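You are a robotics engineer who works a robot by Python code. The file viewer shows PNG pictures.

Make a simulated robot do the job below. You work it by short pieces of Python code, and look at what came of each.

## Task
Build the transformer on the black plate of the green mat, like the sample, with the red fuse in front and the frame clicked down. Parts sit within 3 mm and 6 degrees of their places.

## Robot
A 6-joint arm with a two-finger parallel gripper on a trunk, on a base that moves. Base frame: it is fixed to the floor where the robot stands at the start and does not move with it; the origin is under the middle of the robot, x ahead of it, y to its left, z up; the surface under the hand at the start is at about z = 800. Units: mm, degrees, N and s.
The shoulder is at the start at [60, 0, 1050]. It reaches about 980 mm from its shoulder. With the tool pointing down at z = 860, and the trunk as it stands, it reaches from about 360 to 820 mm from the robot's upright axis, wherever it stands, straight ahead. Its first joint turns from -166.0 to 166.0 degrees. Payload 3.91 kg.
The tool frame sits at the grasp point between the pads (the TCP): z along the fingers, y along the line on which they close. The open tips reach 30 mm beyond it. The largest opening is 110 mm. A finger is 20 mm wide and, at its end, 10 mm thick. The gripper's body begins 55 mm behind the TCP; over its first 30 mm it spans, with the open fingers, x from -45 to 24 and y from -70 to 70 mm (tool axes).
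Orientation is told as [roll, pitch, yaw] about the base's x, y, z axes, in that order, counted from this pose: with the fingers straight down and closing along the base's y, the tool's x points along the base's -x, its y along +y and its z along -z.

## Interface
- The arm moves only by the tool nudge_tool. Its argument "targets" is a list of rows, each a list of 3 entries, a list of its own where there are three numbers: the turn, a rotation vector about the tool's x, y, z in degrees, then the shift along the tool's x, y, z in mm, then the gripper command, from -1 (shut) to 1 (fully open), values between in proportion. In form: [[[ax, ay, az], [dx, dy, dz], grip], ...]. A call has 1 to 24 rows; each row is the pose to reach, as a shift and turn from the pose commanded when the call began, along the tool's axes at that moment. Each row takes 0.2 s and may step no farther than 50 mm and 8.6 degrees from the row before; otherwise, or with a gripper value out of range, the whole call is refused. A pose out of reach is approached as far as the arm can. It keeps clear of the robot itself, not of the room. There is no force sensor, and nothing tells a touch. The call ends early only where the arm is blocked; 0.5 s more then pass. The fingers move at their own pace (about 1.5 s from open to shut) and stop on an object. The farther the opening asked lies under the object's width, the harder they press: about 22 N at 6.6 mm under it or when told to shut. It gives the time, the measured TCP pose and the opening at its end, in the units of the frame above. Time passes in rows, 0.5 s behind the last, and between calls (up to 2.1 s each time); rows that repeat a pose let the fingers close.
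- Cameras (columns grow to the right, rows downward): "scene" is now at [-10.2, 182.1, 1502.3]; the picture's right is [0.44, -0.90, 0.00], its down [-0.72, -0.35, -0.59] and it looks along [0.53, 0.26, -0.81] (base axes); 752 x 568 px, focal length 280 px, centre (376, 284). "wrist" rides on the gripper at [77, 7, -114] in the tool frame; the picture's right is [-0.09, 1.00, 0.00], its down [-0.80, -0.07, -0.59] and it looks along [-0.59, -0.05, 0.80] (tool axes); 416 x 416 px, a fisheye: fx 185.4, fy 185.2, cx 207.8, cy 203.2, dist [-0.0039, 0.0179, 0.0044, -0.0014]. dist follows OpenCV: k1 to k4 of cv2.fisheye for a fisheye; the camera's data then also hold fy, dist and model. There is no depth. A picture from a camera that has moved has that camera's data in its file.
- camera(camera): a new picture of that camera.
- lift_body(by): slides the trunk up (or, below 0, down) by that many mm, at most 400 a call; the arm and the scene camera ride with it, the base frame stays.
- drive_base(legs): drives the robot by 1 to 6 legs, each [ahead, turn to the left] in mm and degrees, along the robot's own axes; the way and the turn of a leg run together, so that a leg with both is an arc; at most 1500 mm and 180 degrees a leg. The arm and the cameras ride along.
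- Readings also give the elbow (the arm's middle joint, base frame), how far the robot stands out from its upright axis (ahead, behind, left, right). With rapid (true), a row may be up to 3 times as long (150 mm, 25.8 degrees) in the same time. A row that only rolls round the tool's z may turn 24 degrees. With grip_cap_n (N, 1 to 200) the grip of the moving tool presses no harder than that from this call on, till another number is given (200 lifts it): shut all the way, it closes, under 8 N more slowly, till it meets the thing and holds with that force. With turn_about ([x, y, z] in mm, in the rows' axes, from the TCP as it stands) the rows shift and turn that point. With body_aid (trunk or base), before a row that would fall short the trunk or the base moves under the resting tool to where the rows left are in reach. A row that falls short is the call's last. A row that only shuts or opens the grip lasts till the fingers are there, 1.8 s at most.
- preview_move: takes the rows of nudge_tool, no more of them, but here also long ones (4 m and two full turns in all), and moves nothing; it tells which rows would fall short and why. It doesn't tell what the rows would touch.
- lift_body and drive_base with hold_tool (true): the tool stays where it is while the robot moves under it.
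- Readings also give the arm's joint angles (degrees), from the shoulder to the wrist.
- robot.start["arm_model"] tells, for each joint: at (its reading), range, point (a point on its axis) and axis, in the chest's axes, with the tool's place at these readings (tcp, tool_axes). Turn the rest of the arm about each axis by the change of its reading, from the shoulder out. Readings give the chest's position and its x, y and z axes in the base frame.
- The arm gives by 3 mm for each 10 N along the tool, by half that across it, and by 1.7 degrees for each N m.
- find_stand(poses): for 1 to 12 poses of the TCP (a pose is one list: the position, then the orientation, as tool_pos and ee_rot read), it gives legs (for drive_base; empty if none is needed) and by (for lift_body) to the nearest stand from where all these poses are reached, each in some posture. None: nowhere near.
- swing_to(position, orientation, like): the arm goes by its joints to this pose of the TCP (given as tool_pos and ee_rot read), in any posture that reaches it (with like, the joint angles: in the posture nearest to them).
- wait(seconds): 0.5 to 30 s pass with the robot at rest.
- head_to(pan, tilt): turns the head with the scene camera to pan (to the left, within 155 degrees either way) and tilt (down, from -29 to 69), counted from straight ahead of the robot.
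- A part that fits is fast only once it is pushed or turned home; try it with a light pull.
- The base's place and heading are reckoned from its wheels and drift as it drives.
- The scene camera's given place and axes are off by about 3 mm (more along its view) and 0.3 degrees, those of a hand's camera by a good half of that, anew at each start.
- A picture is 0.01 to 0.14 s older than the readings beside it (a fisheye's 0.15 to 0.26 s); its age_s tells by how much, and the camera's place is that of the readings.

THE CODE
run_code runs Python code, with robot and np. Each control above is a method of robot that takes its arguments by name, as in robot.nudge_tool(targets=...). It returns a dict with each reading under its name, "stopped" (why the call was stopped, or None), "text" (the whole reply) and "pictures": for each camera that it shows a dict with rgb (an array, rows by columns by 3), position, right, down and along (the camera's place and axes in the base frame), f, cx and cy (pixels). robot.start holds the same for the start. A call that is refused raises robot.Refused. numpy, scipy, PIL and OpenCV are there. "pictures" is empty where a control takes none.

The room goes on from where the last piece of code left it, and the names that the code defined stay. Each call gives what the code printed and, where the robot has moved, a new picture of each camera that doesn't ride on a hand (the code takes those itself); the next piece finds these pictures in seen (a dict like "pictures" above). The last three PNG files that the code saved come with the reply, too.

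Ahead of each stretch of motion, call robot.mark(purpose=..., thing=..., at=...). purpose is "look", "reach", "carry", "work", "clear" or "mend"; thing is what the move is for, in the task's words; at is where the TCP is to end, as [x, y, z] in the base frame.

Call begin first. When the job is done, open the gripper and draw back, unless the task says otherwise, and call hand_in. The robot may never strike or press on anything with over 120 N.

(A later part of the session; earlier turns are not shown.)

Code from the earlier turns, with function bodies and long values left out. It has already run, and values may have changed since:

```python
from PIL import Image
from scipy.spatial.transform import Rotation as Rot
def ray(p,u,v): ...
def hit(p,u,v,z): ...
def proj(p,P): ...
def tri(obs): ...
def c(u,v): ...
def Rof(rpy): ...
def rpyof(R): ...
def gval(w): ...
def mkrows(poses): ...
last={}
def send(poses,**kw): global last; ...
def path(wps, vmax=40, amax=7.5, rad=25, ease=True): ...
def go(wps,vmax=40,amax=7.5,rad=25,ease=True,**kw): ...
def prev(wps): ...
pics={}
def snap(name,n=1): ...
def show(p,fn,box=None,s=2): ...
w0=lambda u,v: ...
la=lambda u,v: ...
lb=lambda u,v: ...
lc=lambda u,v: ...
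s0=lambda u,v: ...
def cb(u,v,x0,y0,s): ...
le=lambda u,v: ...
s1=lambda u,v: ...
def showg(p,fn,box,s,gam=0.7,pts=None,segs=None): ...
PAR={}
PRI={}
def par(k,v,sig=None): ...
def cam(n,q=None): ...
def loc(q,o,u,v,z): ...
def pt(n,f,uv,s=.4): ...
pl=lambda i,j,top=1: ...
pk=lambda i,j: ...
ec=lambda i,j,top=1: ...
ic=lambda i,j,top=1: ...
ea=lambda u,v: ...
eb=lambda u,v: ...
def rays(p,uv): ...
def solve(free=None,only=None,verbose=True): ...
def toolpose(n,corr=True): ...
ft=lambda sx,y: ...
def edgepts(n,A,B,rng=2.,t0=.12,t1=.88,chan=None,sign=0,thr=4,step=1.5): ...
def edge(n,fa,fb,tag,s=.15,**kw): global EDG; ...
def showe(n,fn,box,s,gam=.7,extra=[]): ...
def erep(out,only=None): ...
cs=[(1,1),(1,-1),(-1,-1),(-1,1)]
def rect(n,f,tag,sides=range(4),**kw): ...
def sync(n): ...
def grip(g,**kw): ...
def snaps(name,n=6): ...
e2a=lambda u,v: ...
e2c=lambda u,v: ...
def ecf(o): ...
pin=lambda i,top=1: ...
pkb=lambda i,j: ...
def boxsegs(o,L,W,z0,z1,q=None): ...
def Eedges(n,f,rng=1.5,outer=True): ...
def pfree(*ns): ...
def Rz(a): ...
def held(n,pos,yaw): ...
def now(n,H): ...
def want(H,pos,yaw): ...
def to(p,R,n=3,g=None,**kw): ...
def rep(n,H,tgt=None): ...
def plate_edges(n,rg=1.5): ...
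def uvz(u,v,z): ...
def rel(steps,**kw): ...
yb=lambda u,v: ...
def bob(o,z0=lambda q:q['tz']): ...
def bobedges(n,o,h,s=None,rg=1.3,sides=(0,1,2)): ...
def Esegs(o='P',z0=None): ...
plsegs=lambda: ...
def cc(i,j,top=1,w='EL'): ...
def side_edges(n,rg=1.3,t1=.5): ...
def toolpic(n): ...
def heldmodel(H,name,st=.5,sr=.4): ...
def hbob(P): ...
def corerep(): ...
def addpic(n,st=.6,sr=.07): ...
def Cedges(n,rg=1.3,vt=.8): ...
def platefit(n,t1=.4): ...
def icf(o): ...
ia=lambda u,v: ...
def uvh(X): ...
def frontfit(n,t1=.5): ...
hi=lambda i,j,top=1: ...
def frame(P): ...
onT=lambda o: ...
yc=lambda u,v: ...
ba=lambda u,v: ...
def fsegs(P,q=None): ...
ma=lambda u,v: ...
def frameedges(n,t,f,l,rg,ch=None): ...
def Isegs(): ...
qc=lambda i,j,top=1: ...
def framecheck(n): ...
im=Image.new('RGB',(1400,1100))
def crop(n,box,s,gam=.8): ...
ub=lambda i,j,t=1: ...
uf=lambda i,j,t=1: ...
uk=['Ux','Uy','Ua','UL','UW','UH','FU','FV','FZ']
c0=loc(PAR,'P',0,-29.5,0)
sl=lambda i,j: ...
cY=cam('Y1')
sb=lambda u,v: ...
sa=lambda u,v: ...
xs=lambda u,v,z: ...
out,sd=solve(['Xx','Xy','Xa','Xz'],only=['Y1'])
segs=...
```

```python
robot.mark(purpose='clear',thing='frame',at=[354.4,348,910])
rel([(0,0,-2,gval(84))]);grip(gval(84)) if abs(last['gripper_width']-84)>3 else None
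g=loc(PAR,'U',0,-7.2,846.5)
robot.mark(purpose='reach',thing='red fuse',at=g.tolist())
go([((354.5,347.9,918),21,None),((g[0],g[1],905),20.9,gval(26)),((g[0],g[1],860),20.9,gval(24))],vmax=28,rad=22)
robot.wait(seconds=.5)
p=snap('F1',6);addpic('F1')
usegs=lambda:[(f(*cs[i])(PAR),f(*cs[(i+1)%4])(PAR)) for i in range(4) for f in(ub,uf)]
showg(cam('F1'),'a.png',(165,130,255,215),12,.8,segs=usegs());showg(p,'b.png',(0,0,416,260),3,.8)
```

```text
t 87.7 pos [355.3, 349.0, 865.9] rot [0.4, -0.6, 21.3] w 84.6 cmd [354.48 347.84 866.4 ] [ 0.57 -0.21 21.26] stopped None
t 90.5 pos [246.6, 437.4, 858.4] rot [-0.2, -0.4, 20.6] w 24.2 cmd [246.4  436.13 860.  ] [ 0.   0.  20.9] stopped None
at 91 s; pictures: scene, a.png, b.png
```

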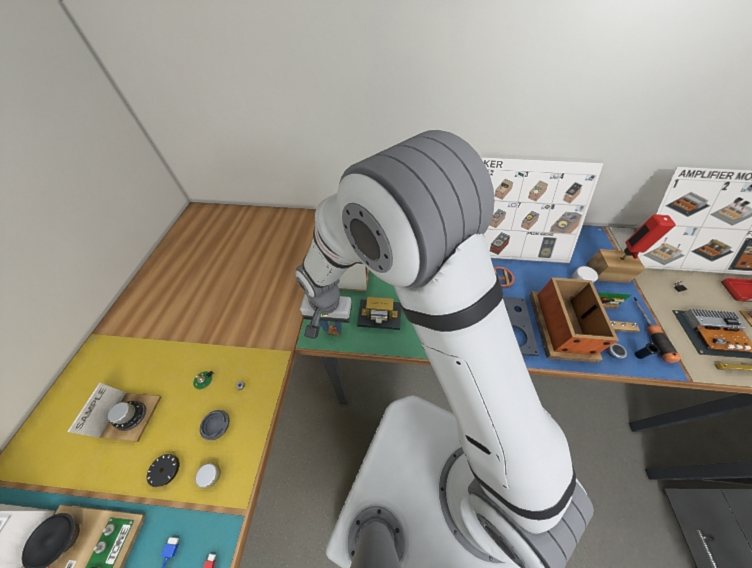

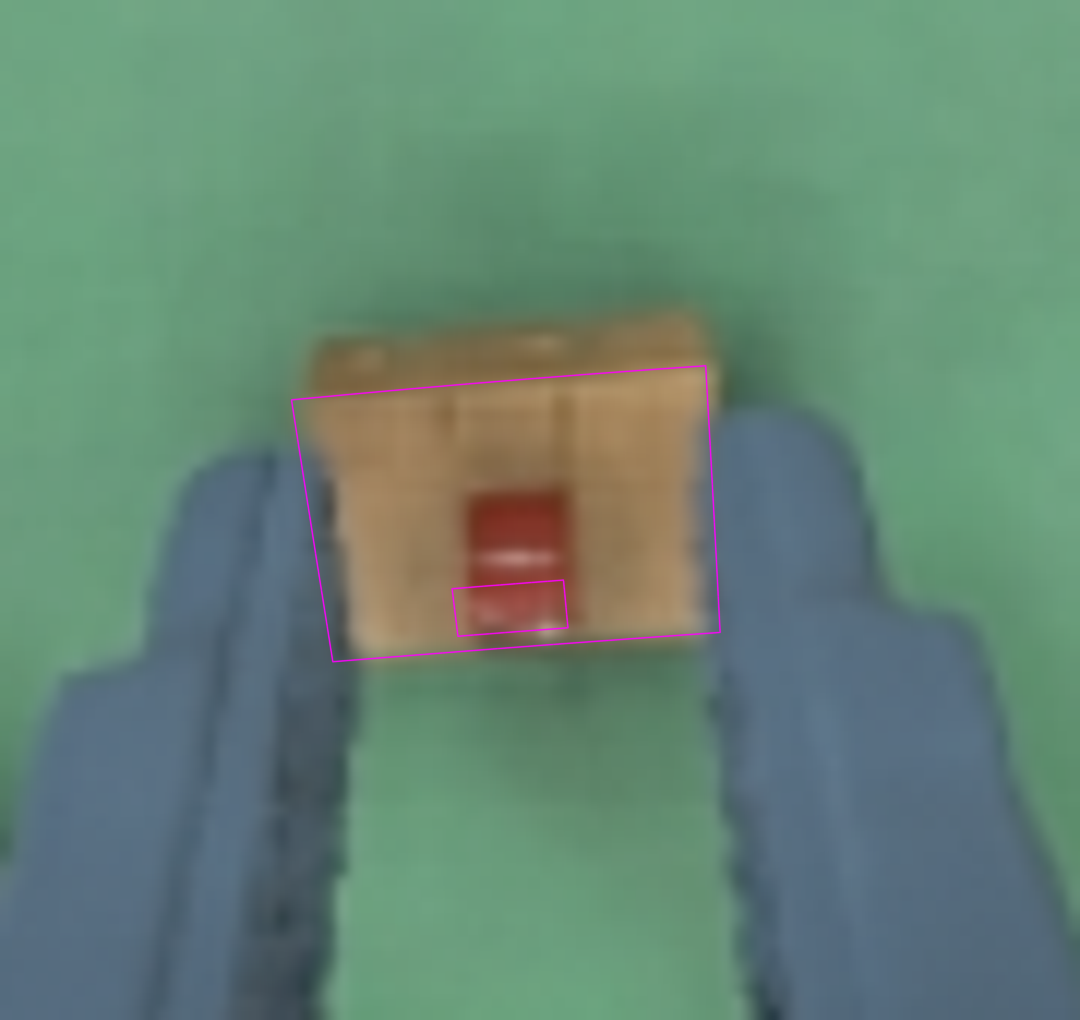

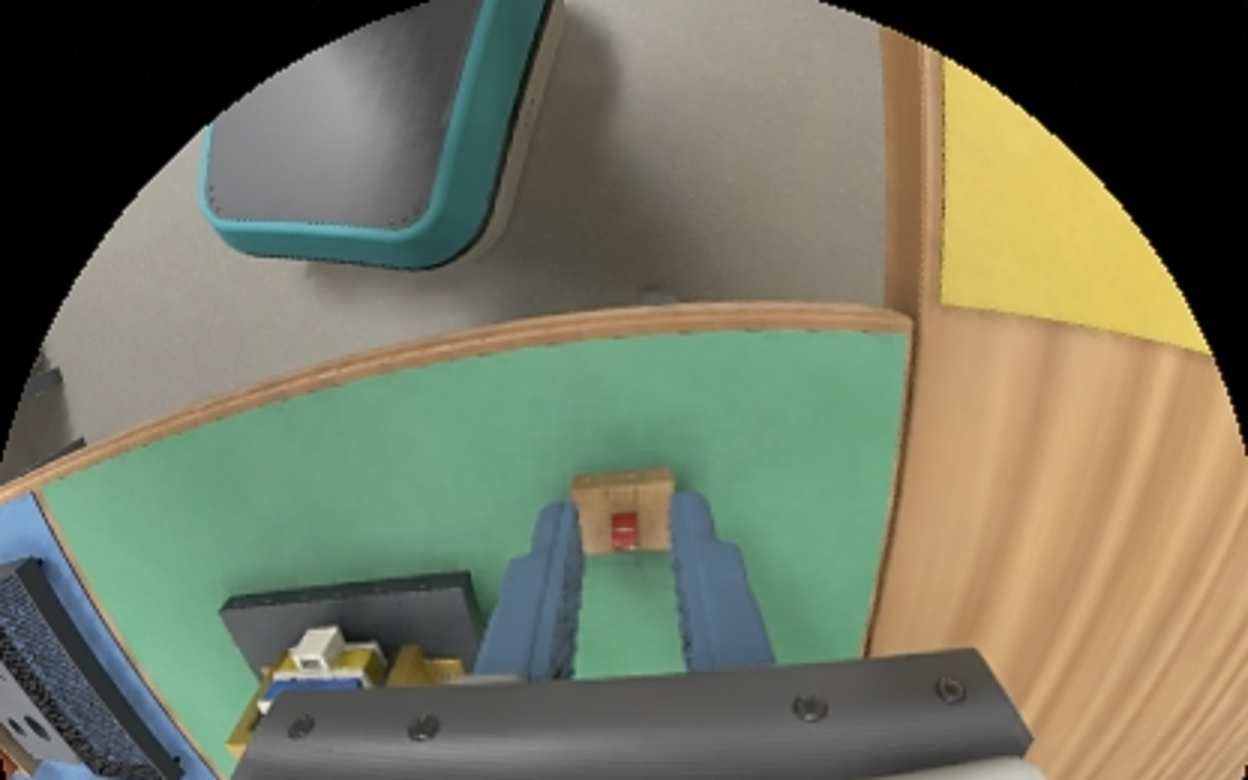

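```python
def blockedges(n,rg=1.5):
    edge(n,ub(1,-1,0),ub(-1,-1,0),'ubF0',rng=rg,chan=(1,-1,0));edge(n,ub(1,1),ub(-1,1),'ubB',rng=rg,t0=.2,t1=.8,chan=(1,-1,0))
    for i in(1,-1):
        edge(n,ub(i,-1,0),ub(i,-1),'ubv%d'%i,rng=rg,chan=(1,-1,0),t0=.25,t1=.85,step=1)
        edge(n,uf(i,-1,0),uf(i,-1),'ufv%d'%i,rng=rg,chan=(0,1,0),t0=.2,t1=.9,step=1)
    edge(n,uf(1,-1,0),uf(-1,-1,0),'ufF0',rng=rg,chan=(0,1,0),t0=.25,t1=.75,step=1)
n='F1'
for rg in(2,1.2):
    blockedges(n,rg);edge(n,pl(1,-1,0),pl(-1,-1,0),'plbF',rng=rg,chan=(-1,2,-1));edge(n,pl(1,-1),pl(1,1),'plR',t0=.05,t1=.5,rng=rg);edge(n,pl(-1,-1,0),pl(-1,1,0),'plbL',t0=.05,t1=.35,rng=rg,chan=(-1,2,-1))
    out,sd=solve(pfree(n),only=[n],verbose=0)
out,sd=solve(uk+pfree('E4','F1')+['Gx','Gy'],only=['E1','E2','E3','E4','L1','F1'],verbose=2);erep(out,['E1','E2','E3','E4','L1','F1'])
a,R=toolpose('F1');print('fuse top in tool',R.T@(loc(PAR,'U',0,0,PAR['tz']+PAR['FZ'])-a),rpyof(R))
showe('F1','a.png',(165,130,255,215),12,.8,extra=usegs())
```

```text
rms 0.5337239775722362
Ux=253.09(0.09) Uy=438.70(0.09) Ua=20.97(0.25) UL=32.13(0.13) UW=24.28(0.18) UH=10.73(0.29) FU=8.33(0.12) FV=4.22(0.17) FZ=25.38(0.42) E4.tx=0.21(0.21) E4.ty=-0.25(0.21) E4.tz=0.20(0.16) E4.rx=-0.03(0.07) E4.ry=-0.01(0.07) E4.rz=-0.00(0.07) F1.tx=0.51(0.22) F1.ty=-0.67(0.24) F1.tz=-0.08(0.30) F1.rx=0.03(0.06) F1.ry=0.01(0.06) F1.rz=-0.07(0.06) Gx=291.07(0.16) Gy=446.41(0.16)
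L1/plR:0.00±0.13 L1/plF:-0.08±0.12 L1/plL:-0.19±0.18 L1/plB:-0.01±0.21 E1/plR:-0.01±0.04 E1/plL:0.04±0.06 E1/plB:-0.18±0.15 L1/pkR:-0.12±0.05 L1/pkF:-0.08±0.15 L1/pkL:0.08±0.14 L1/pkB:-0.09±0.18 E1/pkR:0.01±0.04 E1/pkF:-0.13±0.13 E1/pkL:-0.08±0.15 E1/pkB:-0.02±0.13 E1/plbL:-0.02±0.11 E1/ER:-0.05±0.17 E1/EL:0.10±0.17 E1/Ebot:-0.11±0.14 E1/EF:-0.06±0.12 E1/EB:0.06±0.12 E1/EvR:0.13±0.14 E1/EvL:0.08±0.17 E1/IR:0.19±0.03 E1/IF:-0.06±0.35 E1/IL:-0.03±0.05 E1/IB:0.07±0.16 L1/IL:-0.09±0.13 L1/IB:-0.04±0.11 E2/plR:-0.02±0.19 E2/plB:-0.02±0.14 E2/pkR:0.06±0.02 E2/pkF:0.07±0.17 E2/pkL:-0.04±0.10 E2/pkB:0.04±0.10 E2/pkbR:-0.10±0.05 E2/pkbB:0.14±0.12 E2/ER:-0.10±0.11 E2/EL:-0.10±0.36 E2/ECR:-0.02±0.11 E2/ECF:-0.09±0.18 E2/ECL:0.06±0.10 E2/ECB:-0.06±0.12 E2/EWR:0.05±0.07 E2/EWL:0.07±0.14 E2/EvR:0.05±0.10 E2/Ebot:0.06±0.40 E1/ECR:-0.11±0.16 E1/ECL:-0.08±0.09 E1/EWR:-0.00±0.14 E1/EWL:0.09±0.24 E3/ER:-0.09±0.17 E3/EL:-0.07±0.25 E3/ECR:0.04±0.22 E3/ECF:-0.03±0.17 E3/ECL:-0.04±0.24 E3/ECB:0.28±0.48 E3/EWR:-0.04±0.17 E3/EWL:-0.06±0.04 E3/Ebot:0.02±0.19 E3/EvR:0.02±0.10 E3/EvL:-0.12±0.02 E3/EBo1:-0.05±0.24 E3/EBo-1:-0.16±0.05 E4/ECR:-0.03±0.16 E4/ECF:-0.08±0.24 E4/ECL:0.06±0.13 E4/ECB:0.06±0.49 E4/EWR:0.03±0.48 E4/EWL:-0.07±0.33 E4/Ebot:0.02±0.35 E4/EvR:0.08±0.15 E4/EvL:-0.05±0.08 E4/EBo1:0.03±0.37 E4/EBo-1:0.02±0.09 E3/plL:0.10±0.06 E3/plbL:-0.14±0.20 L1/BoR:-0.06±0.04 L1/BoF:0.02±0.02 L1/BoB:-0.11±0.03 L1/BhF:-0.11±0.01 L1/BhL:0.07±0.04 F1/ubF0:-0.05±0.09 F1/ubB:0.04±0.30 F1/ubv1:-0.00±0.03 F1/ufv1:-0.08±0.17 F1/ubv-1:0.15±0.06 F1/ufv-1:-0.10±0.12 F1/ufF0:-0.08±0.02 F1/plbF:0.06±0.09 F1/plR:0.01±0.06 F1/plbL:-0.02±0.30
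fuse top in tool [-7.15 -0.72 35.25] [-0.12 -0.3  20.52]
at 91 s; pictures: a.png
```

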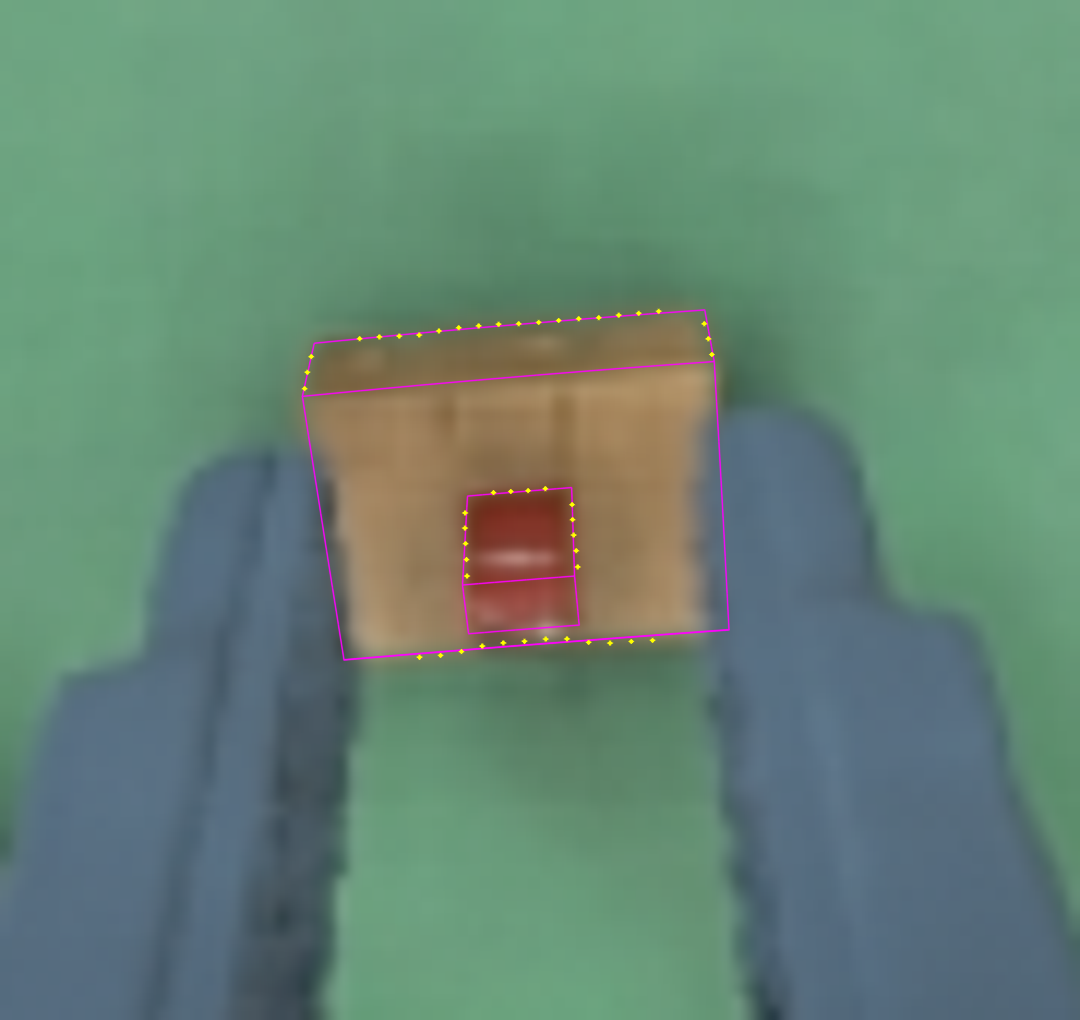

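```python
sync('F1')
g=loc(PAR,'U',0,-7.0,PAR['tz']+PAR['FZ']+23.0)
to(g,Rof([0,0,20.9]),n=3,g=gval(15))
robot.wait(seconds=.5)
def fusefit(n):
    p=snap(n,6);addpic(n)
    for rg in(2,1.2):
        edge(n,ub(1,-1,0),ub(-1,-1,0),'ubF0',rng=rg,chan=(1,-1,0))
        edge(n,pl(1,-1,0),pl(-1,-1,0),'plbF',rng=rg,chan=(-1,2,-1));edge(n,pl(1,-1),pl(1,1),'plR',t0=.05,t1=.4,rng=rg);edge(n,pl(-1,-1,0),pl(-1,1,0),'plbL',t0=.05,t1=.3,rng=rg,chan=(-1,2,-1))
        for i in(1,-1):edge(n,ub(i,-1,0),ub(i,-1),'ubv%d'%i,rng=rg,chan=(1,-1,0),t0=.2,t1=.7,step=1)
        out,sd=solve(pfree(n),only=[n],verbose=2 if rg<2 else 0)
    erep(out,[n]);a,R=toolpose(n);print('fuse top in tool',R.T@(loc(PAR,'U',0,0,PAR['tz']+PAR['FZ'])-a),rpyof(R))
fusefit('F2')
showe('F2','a.png',(165,130,255,215),12,.8,extra=usegs())
```

```text
sync [-0.46  0.74 -1.36] [-0.12 -0.3  -0.38]
t 92.3 pos [247.4, 435.8, 848.0] rot [-0.2, 0.2, 21.1] w 19.1 cmd [246.56 436.19 846.43] [ 0.   0.  20.9] stopped None
rms 0.3347455374937394
F2.tx=-0.10(0.19) F2.ty=-0.48(0.22) F2.tz=0.16(0.27) F2.rx=0.02(0.06) F2.ry=0.01(0.06) F2.rz=-0.10(0.06)
F2/ubF0:-0.01±0.09 F2/plbF:0.06±0.07 F2/plR:0.06±0.03 F2/plbL:-0.18±0.15 F2/ubv1:0.07±0.07 F2/ubv-1:0.03±0.03
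fuse top in tool [-6.49  0.13 24.19] [-0.18  0.17 21.  ]
at 93 s; pictures: scene, a.png
```

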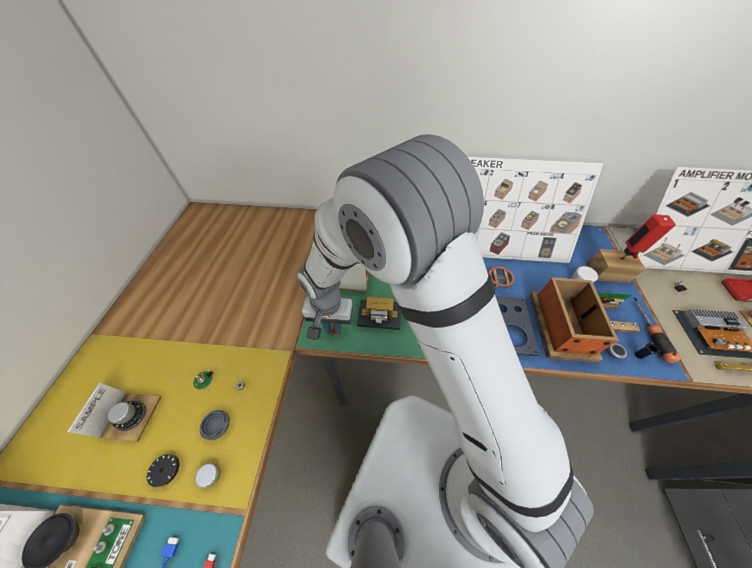

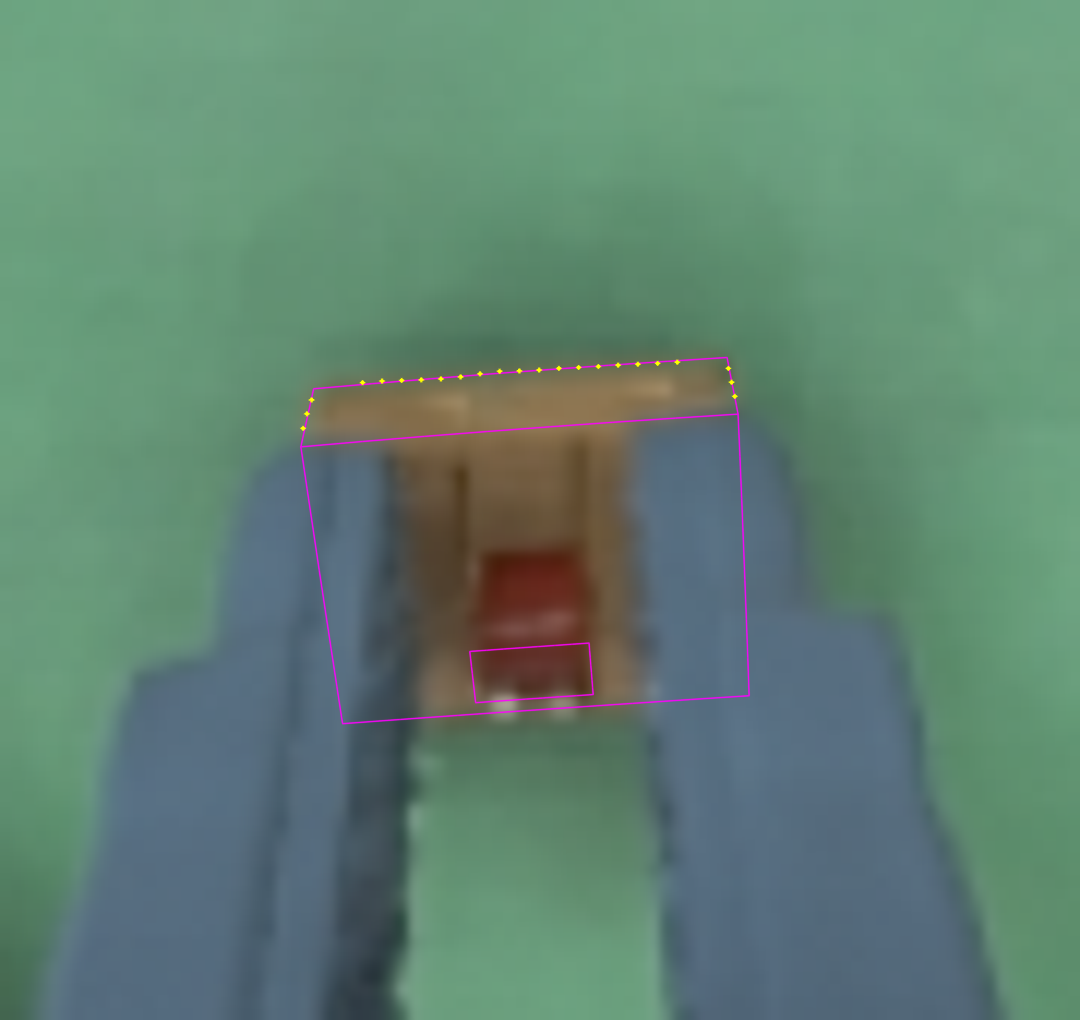

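```python
sync('F2')
rel([(0,-.6,-1.2)])
grip(-1)
robot.wait(seconds=.5)
fusefit('F3')
showe('F3','a.png',(165,130,255,215),12,.8,extra=usegs());showg(pics['F3'],'b.png',(188,155,230,205),22,.7)
```

```text
sync [0.56 0.16 1.21] [-0.18  0.17  0.1 ]
t 93.4 pos [248.0, 436.4, 846.0] rot [-0.2, 0.2, 21.1] w 15.4 cmd [246.56 436.13 846.45] [-0.18  0.17 21.  ] stopped None
t 94.3 pos [246.5, 435.8, 844.9] rot [-0.2, 0.2, 21.1] w 6.7 cmd [246.56 436.13 846.45] [-0.18  0.17 21.  ] stopped None
rms 0.3894947027426322
F3.tx=0.31(0.20) F3.ty=0.38(0.23) F3.tz=-0.51(0.28) F3.rx=0.06(0.07) F3.ry=0.02(0.07) F3.rz=-0.08(0.06)
F3/ubF0:-0.05±0.17 F3/plbF:0.09±0.08 F3/plR:0.04±0.05 F3/plbL:-0.07±0.15 F3/ubv1:0.07±0.15 F3/ubv-1:-0.02±0.14
fuse top in tool [-7.31  0.19 22.83] [-0.16  0.23 21.  ]
at 95 s; pictures: scene, a.png, b.png
```

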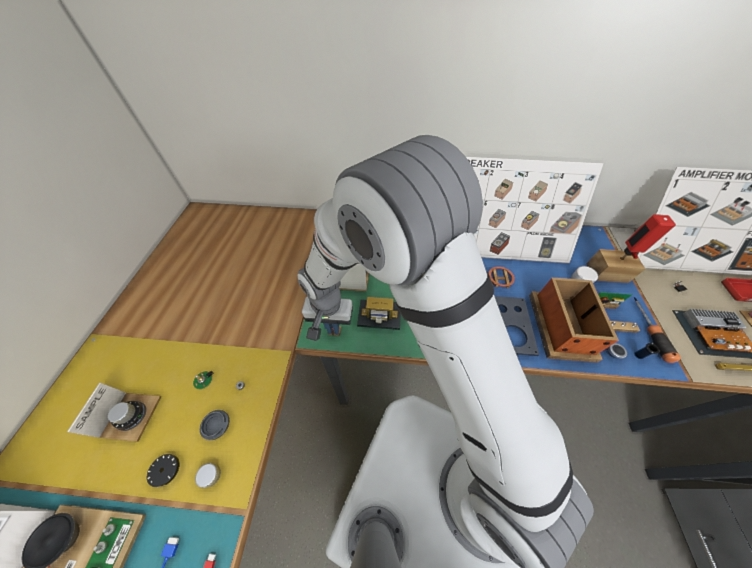

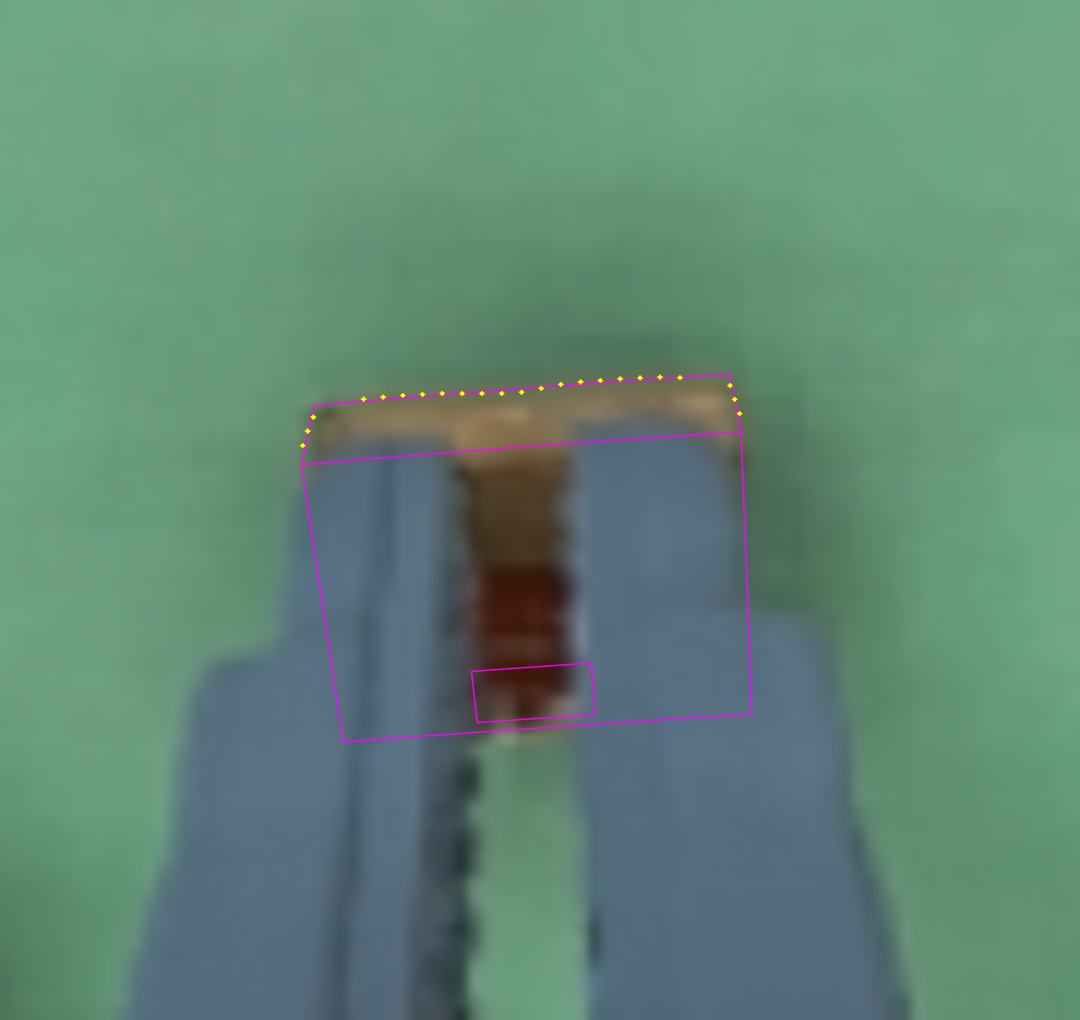

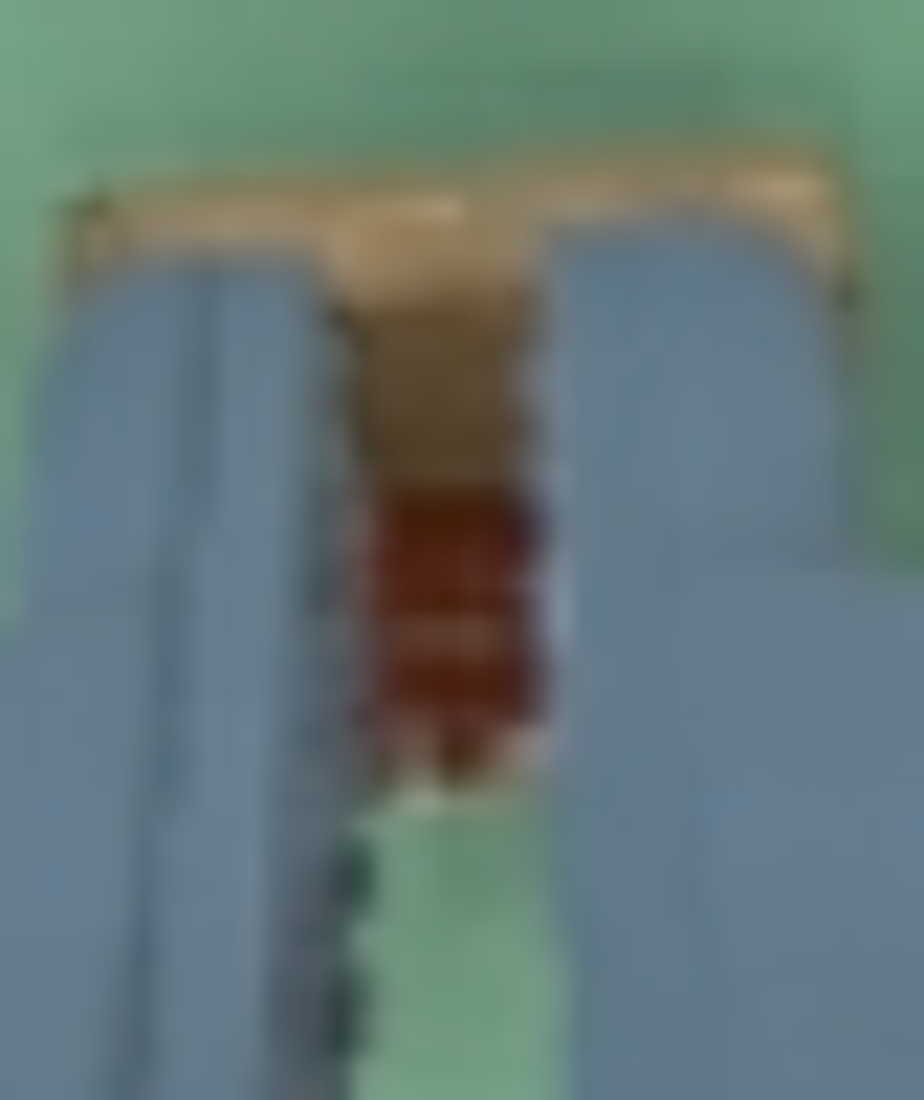

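```python
sync('F3')
a3,R3=toolpose('F3')
robot.mark(purpose='carry',thing='red fuse',at=[320.3,335.3,863.5])
rel([(0,0,2),(0,0,7),(0,0,15),(0,0,28),(0,0,38),(0,0,42)])
robot.wait(seconds=.5)
p=snap('F4',8);addpic('F4')
showg(p,'a.png',(165,120,255,215),11,.8);showg(p,'b.png',(188,155,230,205),22,.7)
```

```text
sync [-0.16 -0.14 -0.15] [0.02 0.06 0.  ]
t 96.5 pos [247.9, 435.2, 887.3] rot [-0.3, 0.2, 21.1] w 6.7 cmd [246.4  436.   888.29] [-0.16  0.23 21.  ] stopped None
at 97 s; pictures: scene, a.png, b.png
```

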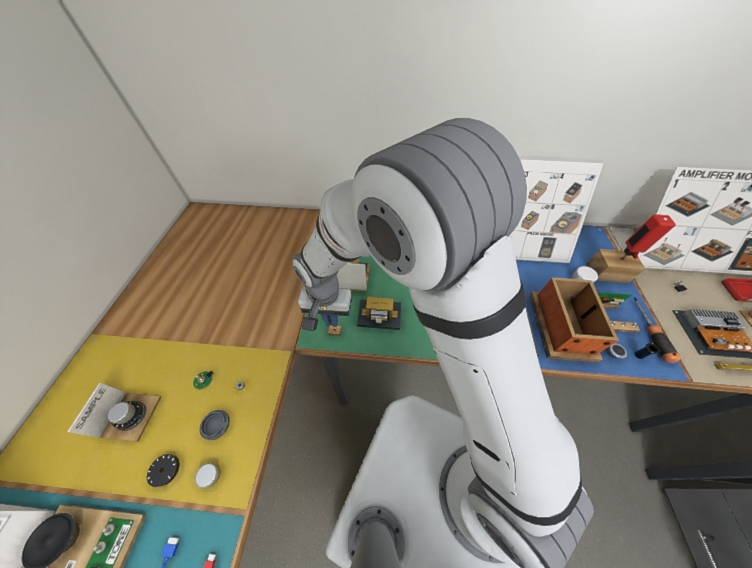

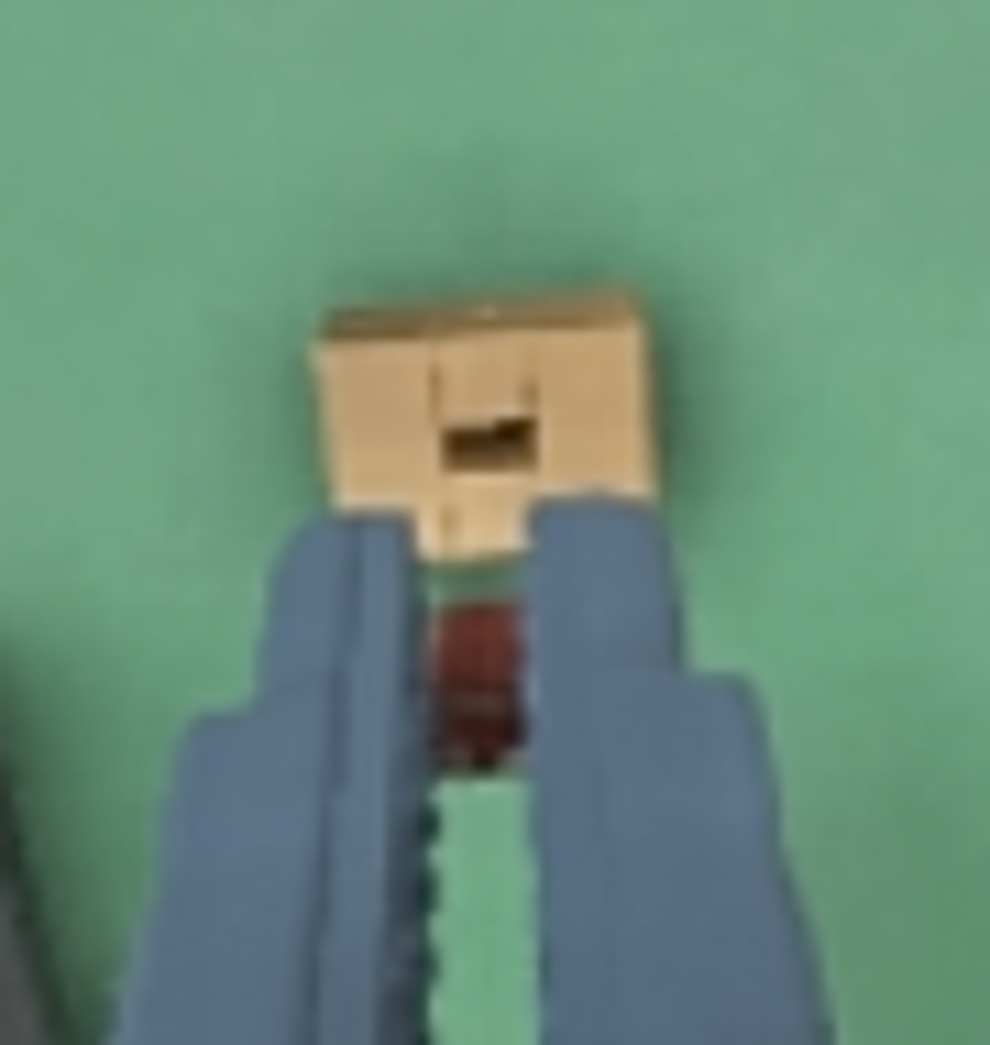

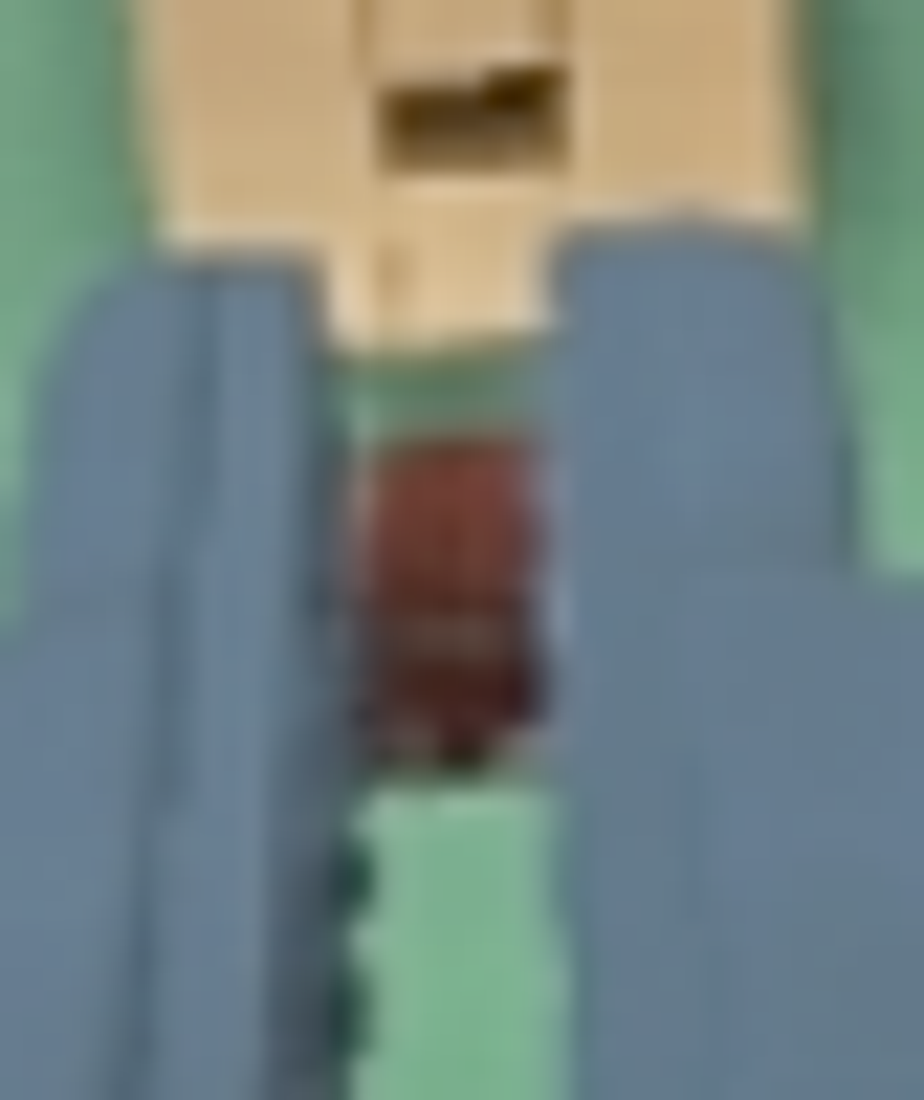

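```python
tn=toolpic('F4');cT=cam(tn)
def hitx(p,u,v,x):
    d=ray(p,u,v);return p['position']+d*(x-p['position'][0])/d[0]
for n in('F3','F4'):
    g=pics[n]['rgb'].astype(float);print(n,[(r,*g[r,207:210].mean(0).round().astype(int).tolist()) for r in range(171,194)])
top=R3.T@(loc(PAR,'U',0,0,PAR['tz']+PAR['FZ'])-a3);print(top)
e=edgepts(tn,np.array([-5.25,-3,43.]),np.array([-5.25,3,43.]),rng=2.5,chan=(-1,2,0),step=.7);print(e)
print([hitx(cT,*q,-5.25) for q in e])
e=edgepts(tn,np.array([-9.35,-3,22.8]),np.array([-9.35,3,22.8]),rng=2.5,chan=(0,1,0),step=.7);print([hitx(cT,*q,-9.35) for q in e])
print('block top line',hitx(cT,208.5,155+490/22,-5.25),R3.T@(loc(PAR,'U',0,-2.05,PAR['tz']+PAR['UH'])-a3))
print('bright line',hitx(cT,208.5,155+635/22,-5.25))
```

```text
F3 [(171, 58, 42, 24), (172, 57, 42, 24), (173, 55, 39, 22), (174, 52, 36, 20), (175, 50, 35, 19), (176, 52, 35, 20), (177, 40, 19, 8), (178, 37, 12, 3), (179, 43, 13, 5), (180, 49, 17, 9), (181, 50, 18, 9), (182, 46, 16, 7), (183, 60, 32, 21), (184, 57, 28, 19), (185, 46, 15, 7), (186, 44, 14, 6), (187, 53, 24, 18), (188, 53, 29, 21), (189, 53, 35, 24), (190, 68, 64, 48), (191, 92, 107, 85), (192, 73, 103, 78), (193, 69, 107, 81)]
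F4 [(171, 79, 90, 62), (172, 59, 83, 61), (173, 65, 87, 68), (174, 72, 73, 58), (175, 63, 38, 27), (176, 74, 35, 26), (177, 77, 34, 27), (178, 72, 32, 24), (179, 68, 30, 23), (180, 65, 31, 23), (181, 57, 26, 20), (182, 48, 23, 17), (183, 55, 35, 29), (184, 49, 31, 26), (185, 38, 19, 14), (186, 37, 16, 12), (187, 41, 20, 18), (188, 39, 24, 21), (189, 32, 29, 21), (190, 54, 73, 55), (191, 105, 147, 118), (192, 97, 152, 118), (193, 92, 150, 114)]
[-7.31  0.19 22.83]
[[206.62 175.02]
 [207.44 174.93]
 [208.26 174.87]
 [209.08 174.82]
 [209.9  174.76]
 [210.71 174.69]
 [211.53 174.56]]
[array([-5.25, -2.25, 42.31]), array([-5.25, -1.49, 42.36]), array([-5.25, -0.74, 42.36]), array([-5.25,  0.02, 42.33]), array([-5.25,  0.78, 42.33]), array([-5.25,  1.54, 42.36]), array([-5.25,  2.29, 42.5 ])]
[array([-9.35, -2.22, 21.47]), array([-9.35, -1.46, 21.42]), array([-9.35, -0.7 , 21.43]), array([-9.35,  0.05, 21.44]), array([-9.35,  0.8 , 21.42]), array([-9.35,  1.56, 21.24]), array([-9.35,  2.22, 25.45])]
block top line [-5.25 -0.5  37.64] [-5.32  0.23 37.49]
bright line [-5.25 -0.47 25.88]
at 97 s; pictures: none, as the robot has not moved
```

```python
HF=(np.array([-7.3,0.0,42.5]),R3.T@Rz(PAR['Ua']))
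print(Rot.from_matrix(HF[1]).as_euler('xyz',degrees=True))
tp,tR=want(HF,loc(PAR,'P',-.08,-30.5,PAR['Pz']+26.5),PAR['Pa']+.05);e=rpyof(tR);print(tp,e)
go([(tp+uvz(-4,-3,10),e,None),(tp,e,None)],vmax=28,rad=12)
robot.wait(seconds=.5)
p=snap('F5',8);addpic('F5');rep('F5',HF);frontfit('F5',t1=.5);rep('F5',HF)
slsegs=lambda:[(sl(*cs[i])(PAR),sl(*cs[(i+1)%4])(PAR)) for i in range(4)]
showe('F5','a.png',(130,110,290,230),8,extra=slsegs());showg(p,'b.png',(188,155,230,205),22,.7)
```

```text
[-179.84    0.23 -179.96]
[319.44 335.1  878.55] [-0.16  0.23 20.86]
t 98.6 pos [319.7, 335.5, 878.2] rot [-0.2, 0.2, 21.1] w 6.7 cmd [319.44 335.1  878.55] [-0.16  0.23 20.86] stopped None
part at u,v,h [  0.85 -30.11  26.75] tilt/yaw [-0.15 -0.05  0.24]
rms 0.20838788863825544
F5.tx=-0.36(0.25) F5.ty=0.47(0.26) F5.tz=-0.09(0.26) F5.rx=0.02(0.07) F5.ry=0.02(0.07) F5.rz=0.00(0.07)
F5/plR:0.01±0.10 F5/plL:0.01±0.13 F5/plbF:0.01±0.10
part at u,v,h [  0.19 -30.3   26.65] tilt/yaw [-0.12 -0.04  0.24]
at 99 s; pictures: scene, a.png, b.png
```

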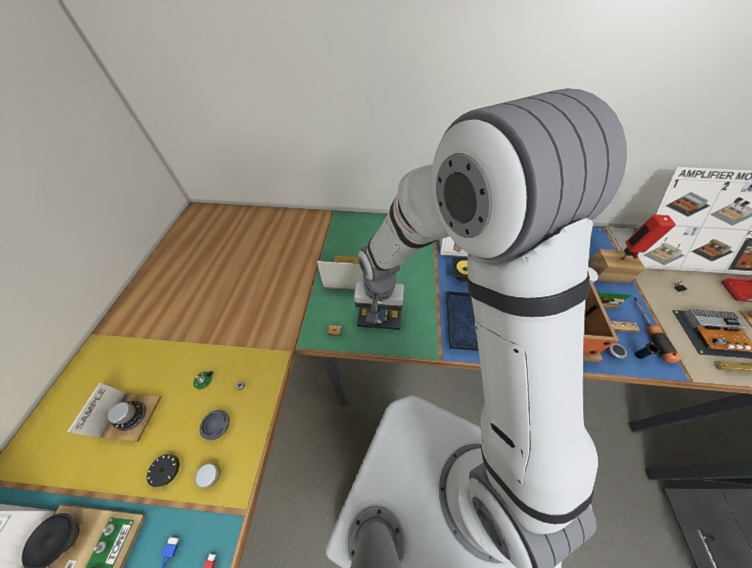

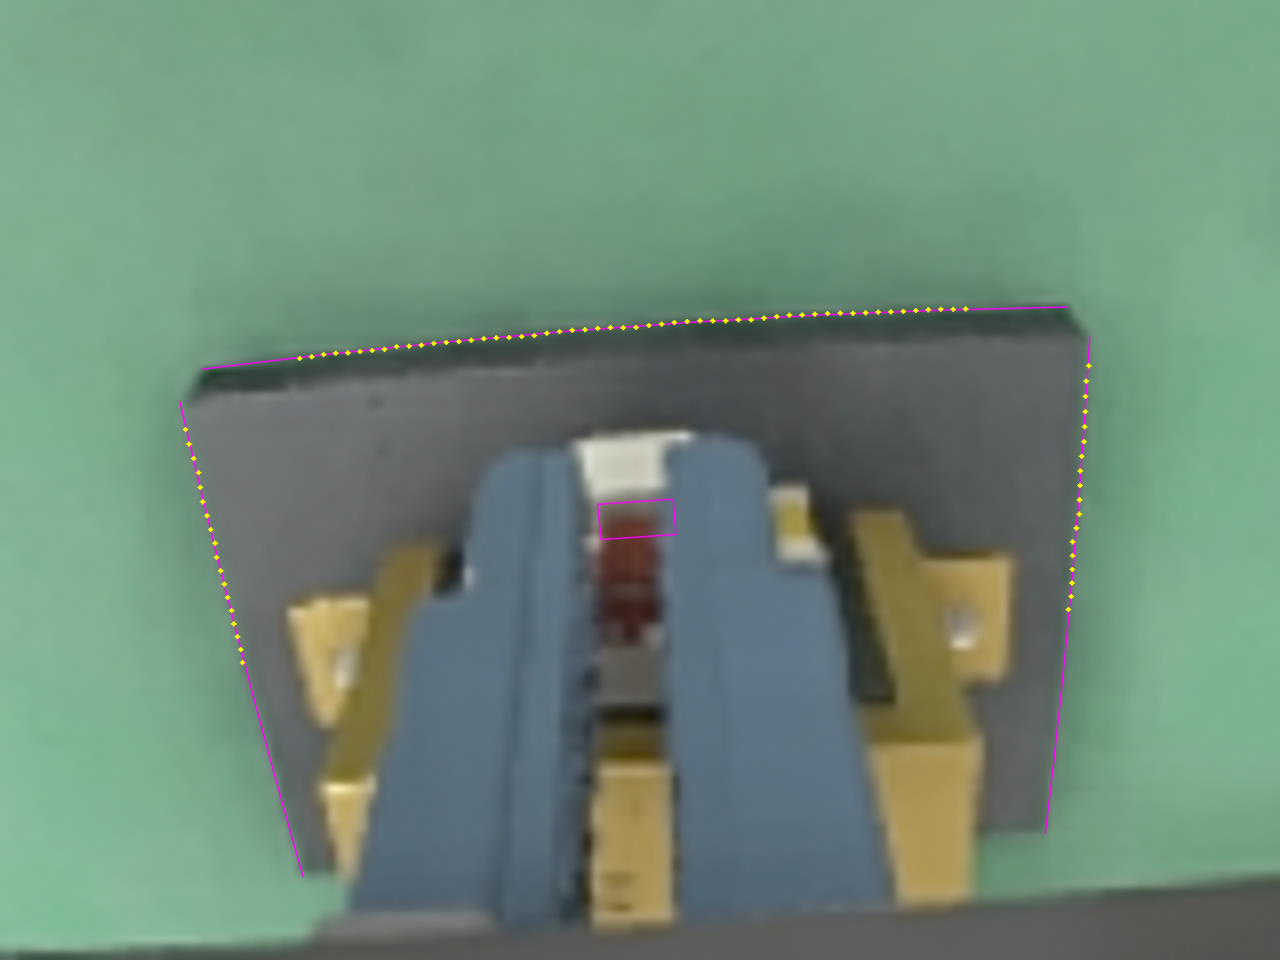

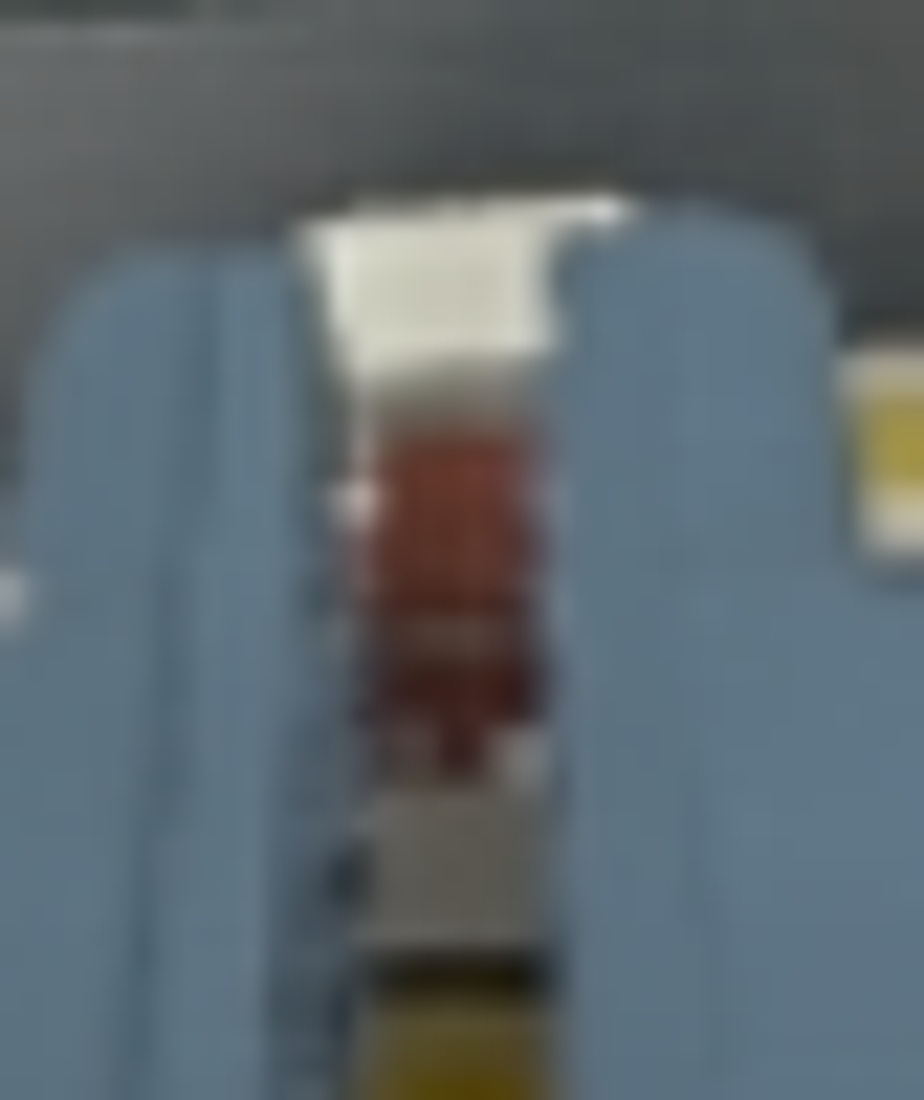

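```python
sync('F5')
rel([(-.25,.7,-1.5),(-.25,.7,-3)])
robot.wait(seconds=.5)
p=snap('F6',8);addpic('F6');frontfit('F6',t1=.5);rep('F6',HF)
showg(p,'b.png',(188,155,230,205),22,.7)
```

```text
sync [ 0.23 -0.14  0.14] [-0.12 -0.04  0.19]
t 99.7 pos [320.4, 335.2, 875.1] rot [-0.2, 0.2, 21.1] w 6.7 cmd [320.24 335.45 875.69] [-0.28  0.19 21.06] stopped None
rms 0.27477588179619594
F6.tx=0.24(0.25) F6.ty=-0.19(0.25) F6.tz=-0.62(0.27) F6.rx=-0.01(0.07) F6.ry=0.00(0.07) F6.rz=-0.01(0.07)
F6/plR:0.03±0.17 F6/plL:-0.04±0.18 F6/plbF:-0.01±0.08
part at u,v,h [ -0.04 -30.09  23.34] tilt/yaw [-0.03 -0.    0.22]
at 100 s; pictures: scene, b.png
```

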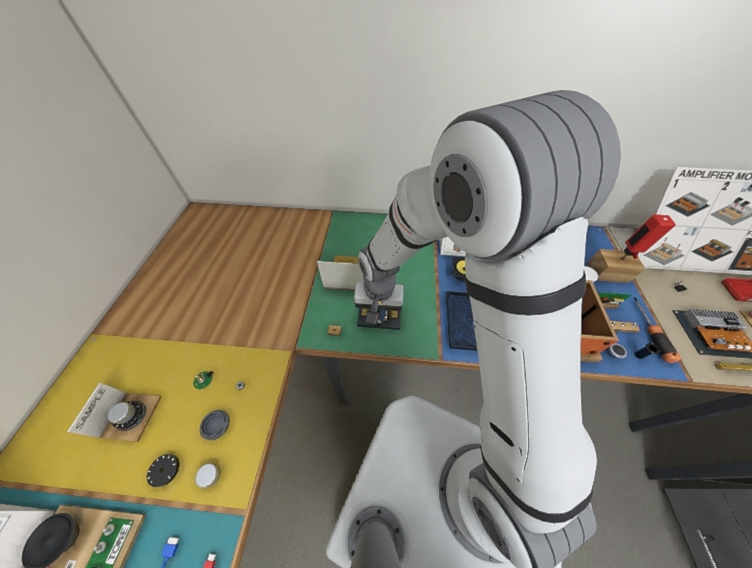

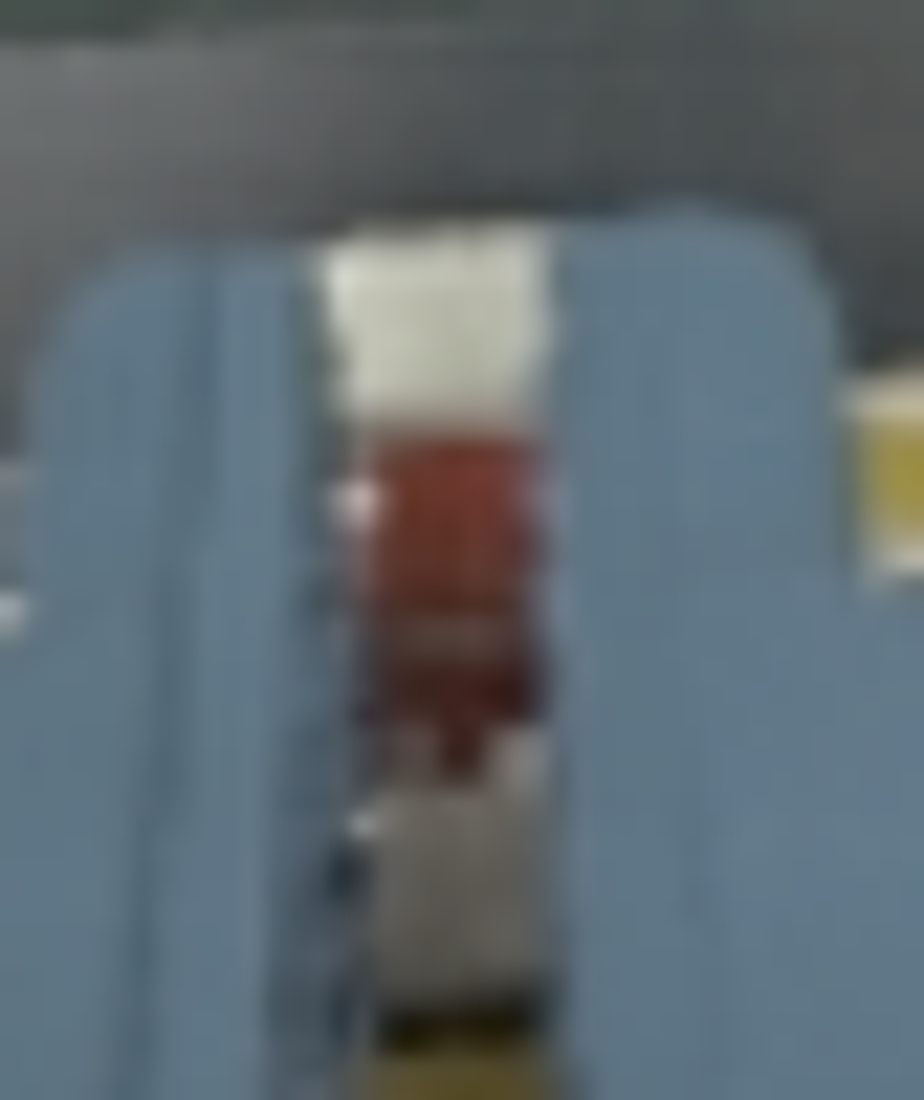

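```python
sync('F6')
rel([(0,.5,-.2)])
robot.wait(seconds=.5)
p=snap('F7',8);addpic('F7');frontfit('F7',t1=.5);rep('F7',HF)
showg(p,'b.png',(188,155,230,205),22,.7)
```

```text
sync [-0.4  -0.24 -0.3 ] [ 0.09  0.04 -0.02]
t 100.7 pos [321.0, 336.5, 874.9] rot [-0.2, 0.2, 21.1] w 6.7 cmd [320.31 335.39 875.19] [-0.19  0.23 21.03] stopped None
rms 0.2673864331333567
F7.tx=-0.36(0.25) F7.ty=0.06(0.25) F7.tz=-0.66(0.27) F7.rx=0.00(0.07) F7.ry=0.03(0.07) F7.rz=-0.00(0.07)
F7/plR:0.03±0.16 F7/plL:-0.02±0.17 F7/plbF:0.01±0.09
part at u,v,h [ -0.14 -29.02  23.12] tilt/yaw [-0.06 -0.01  0.22]
at 101 s; pictures: scene, b.png
```

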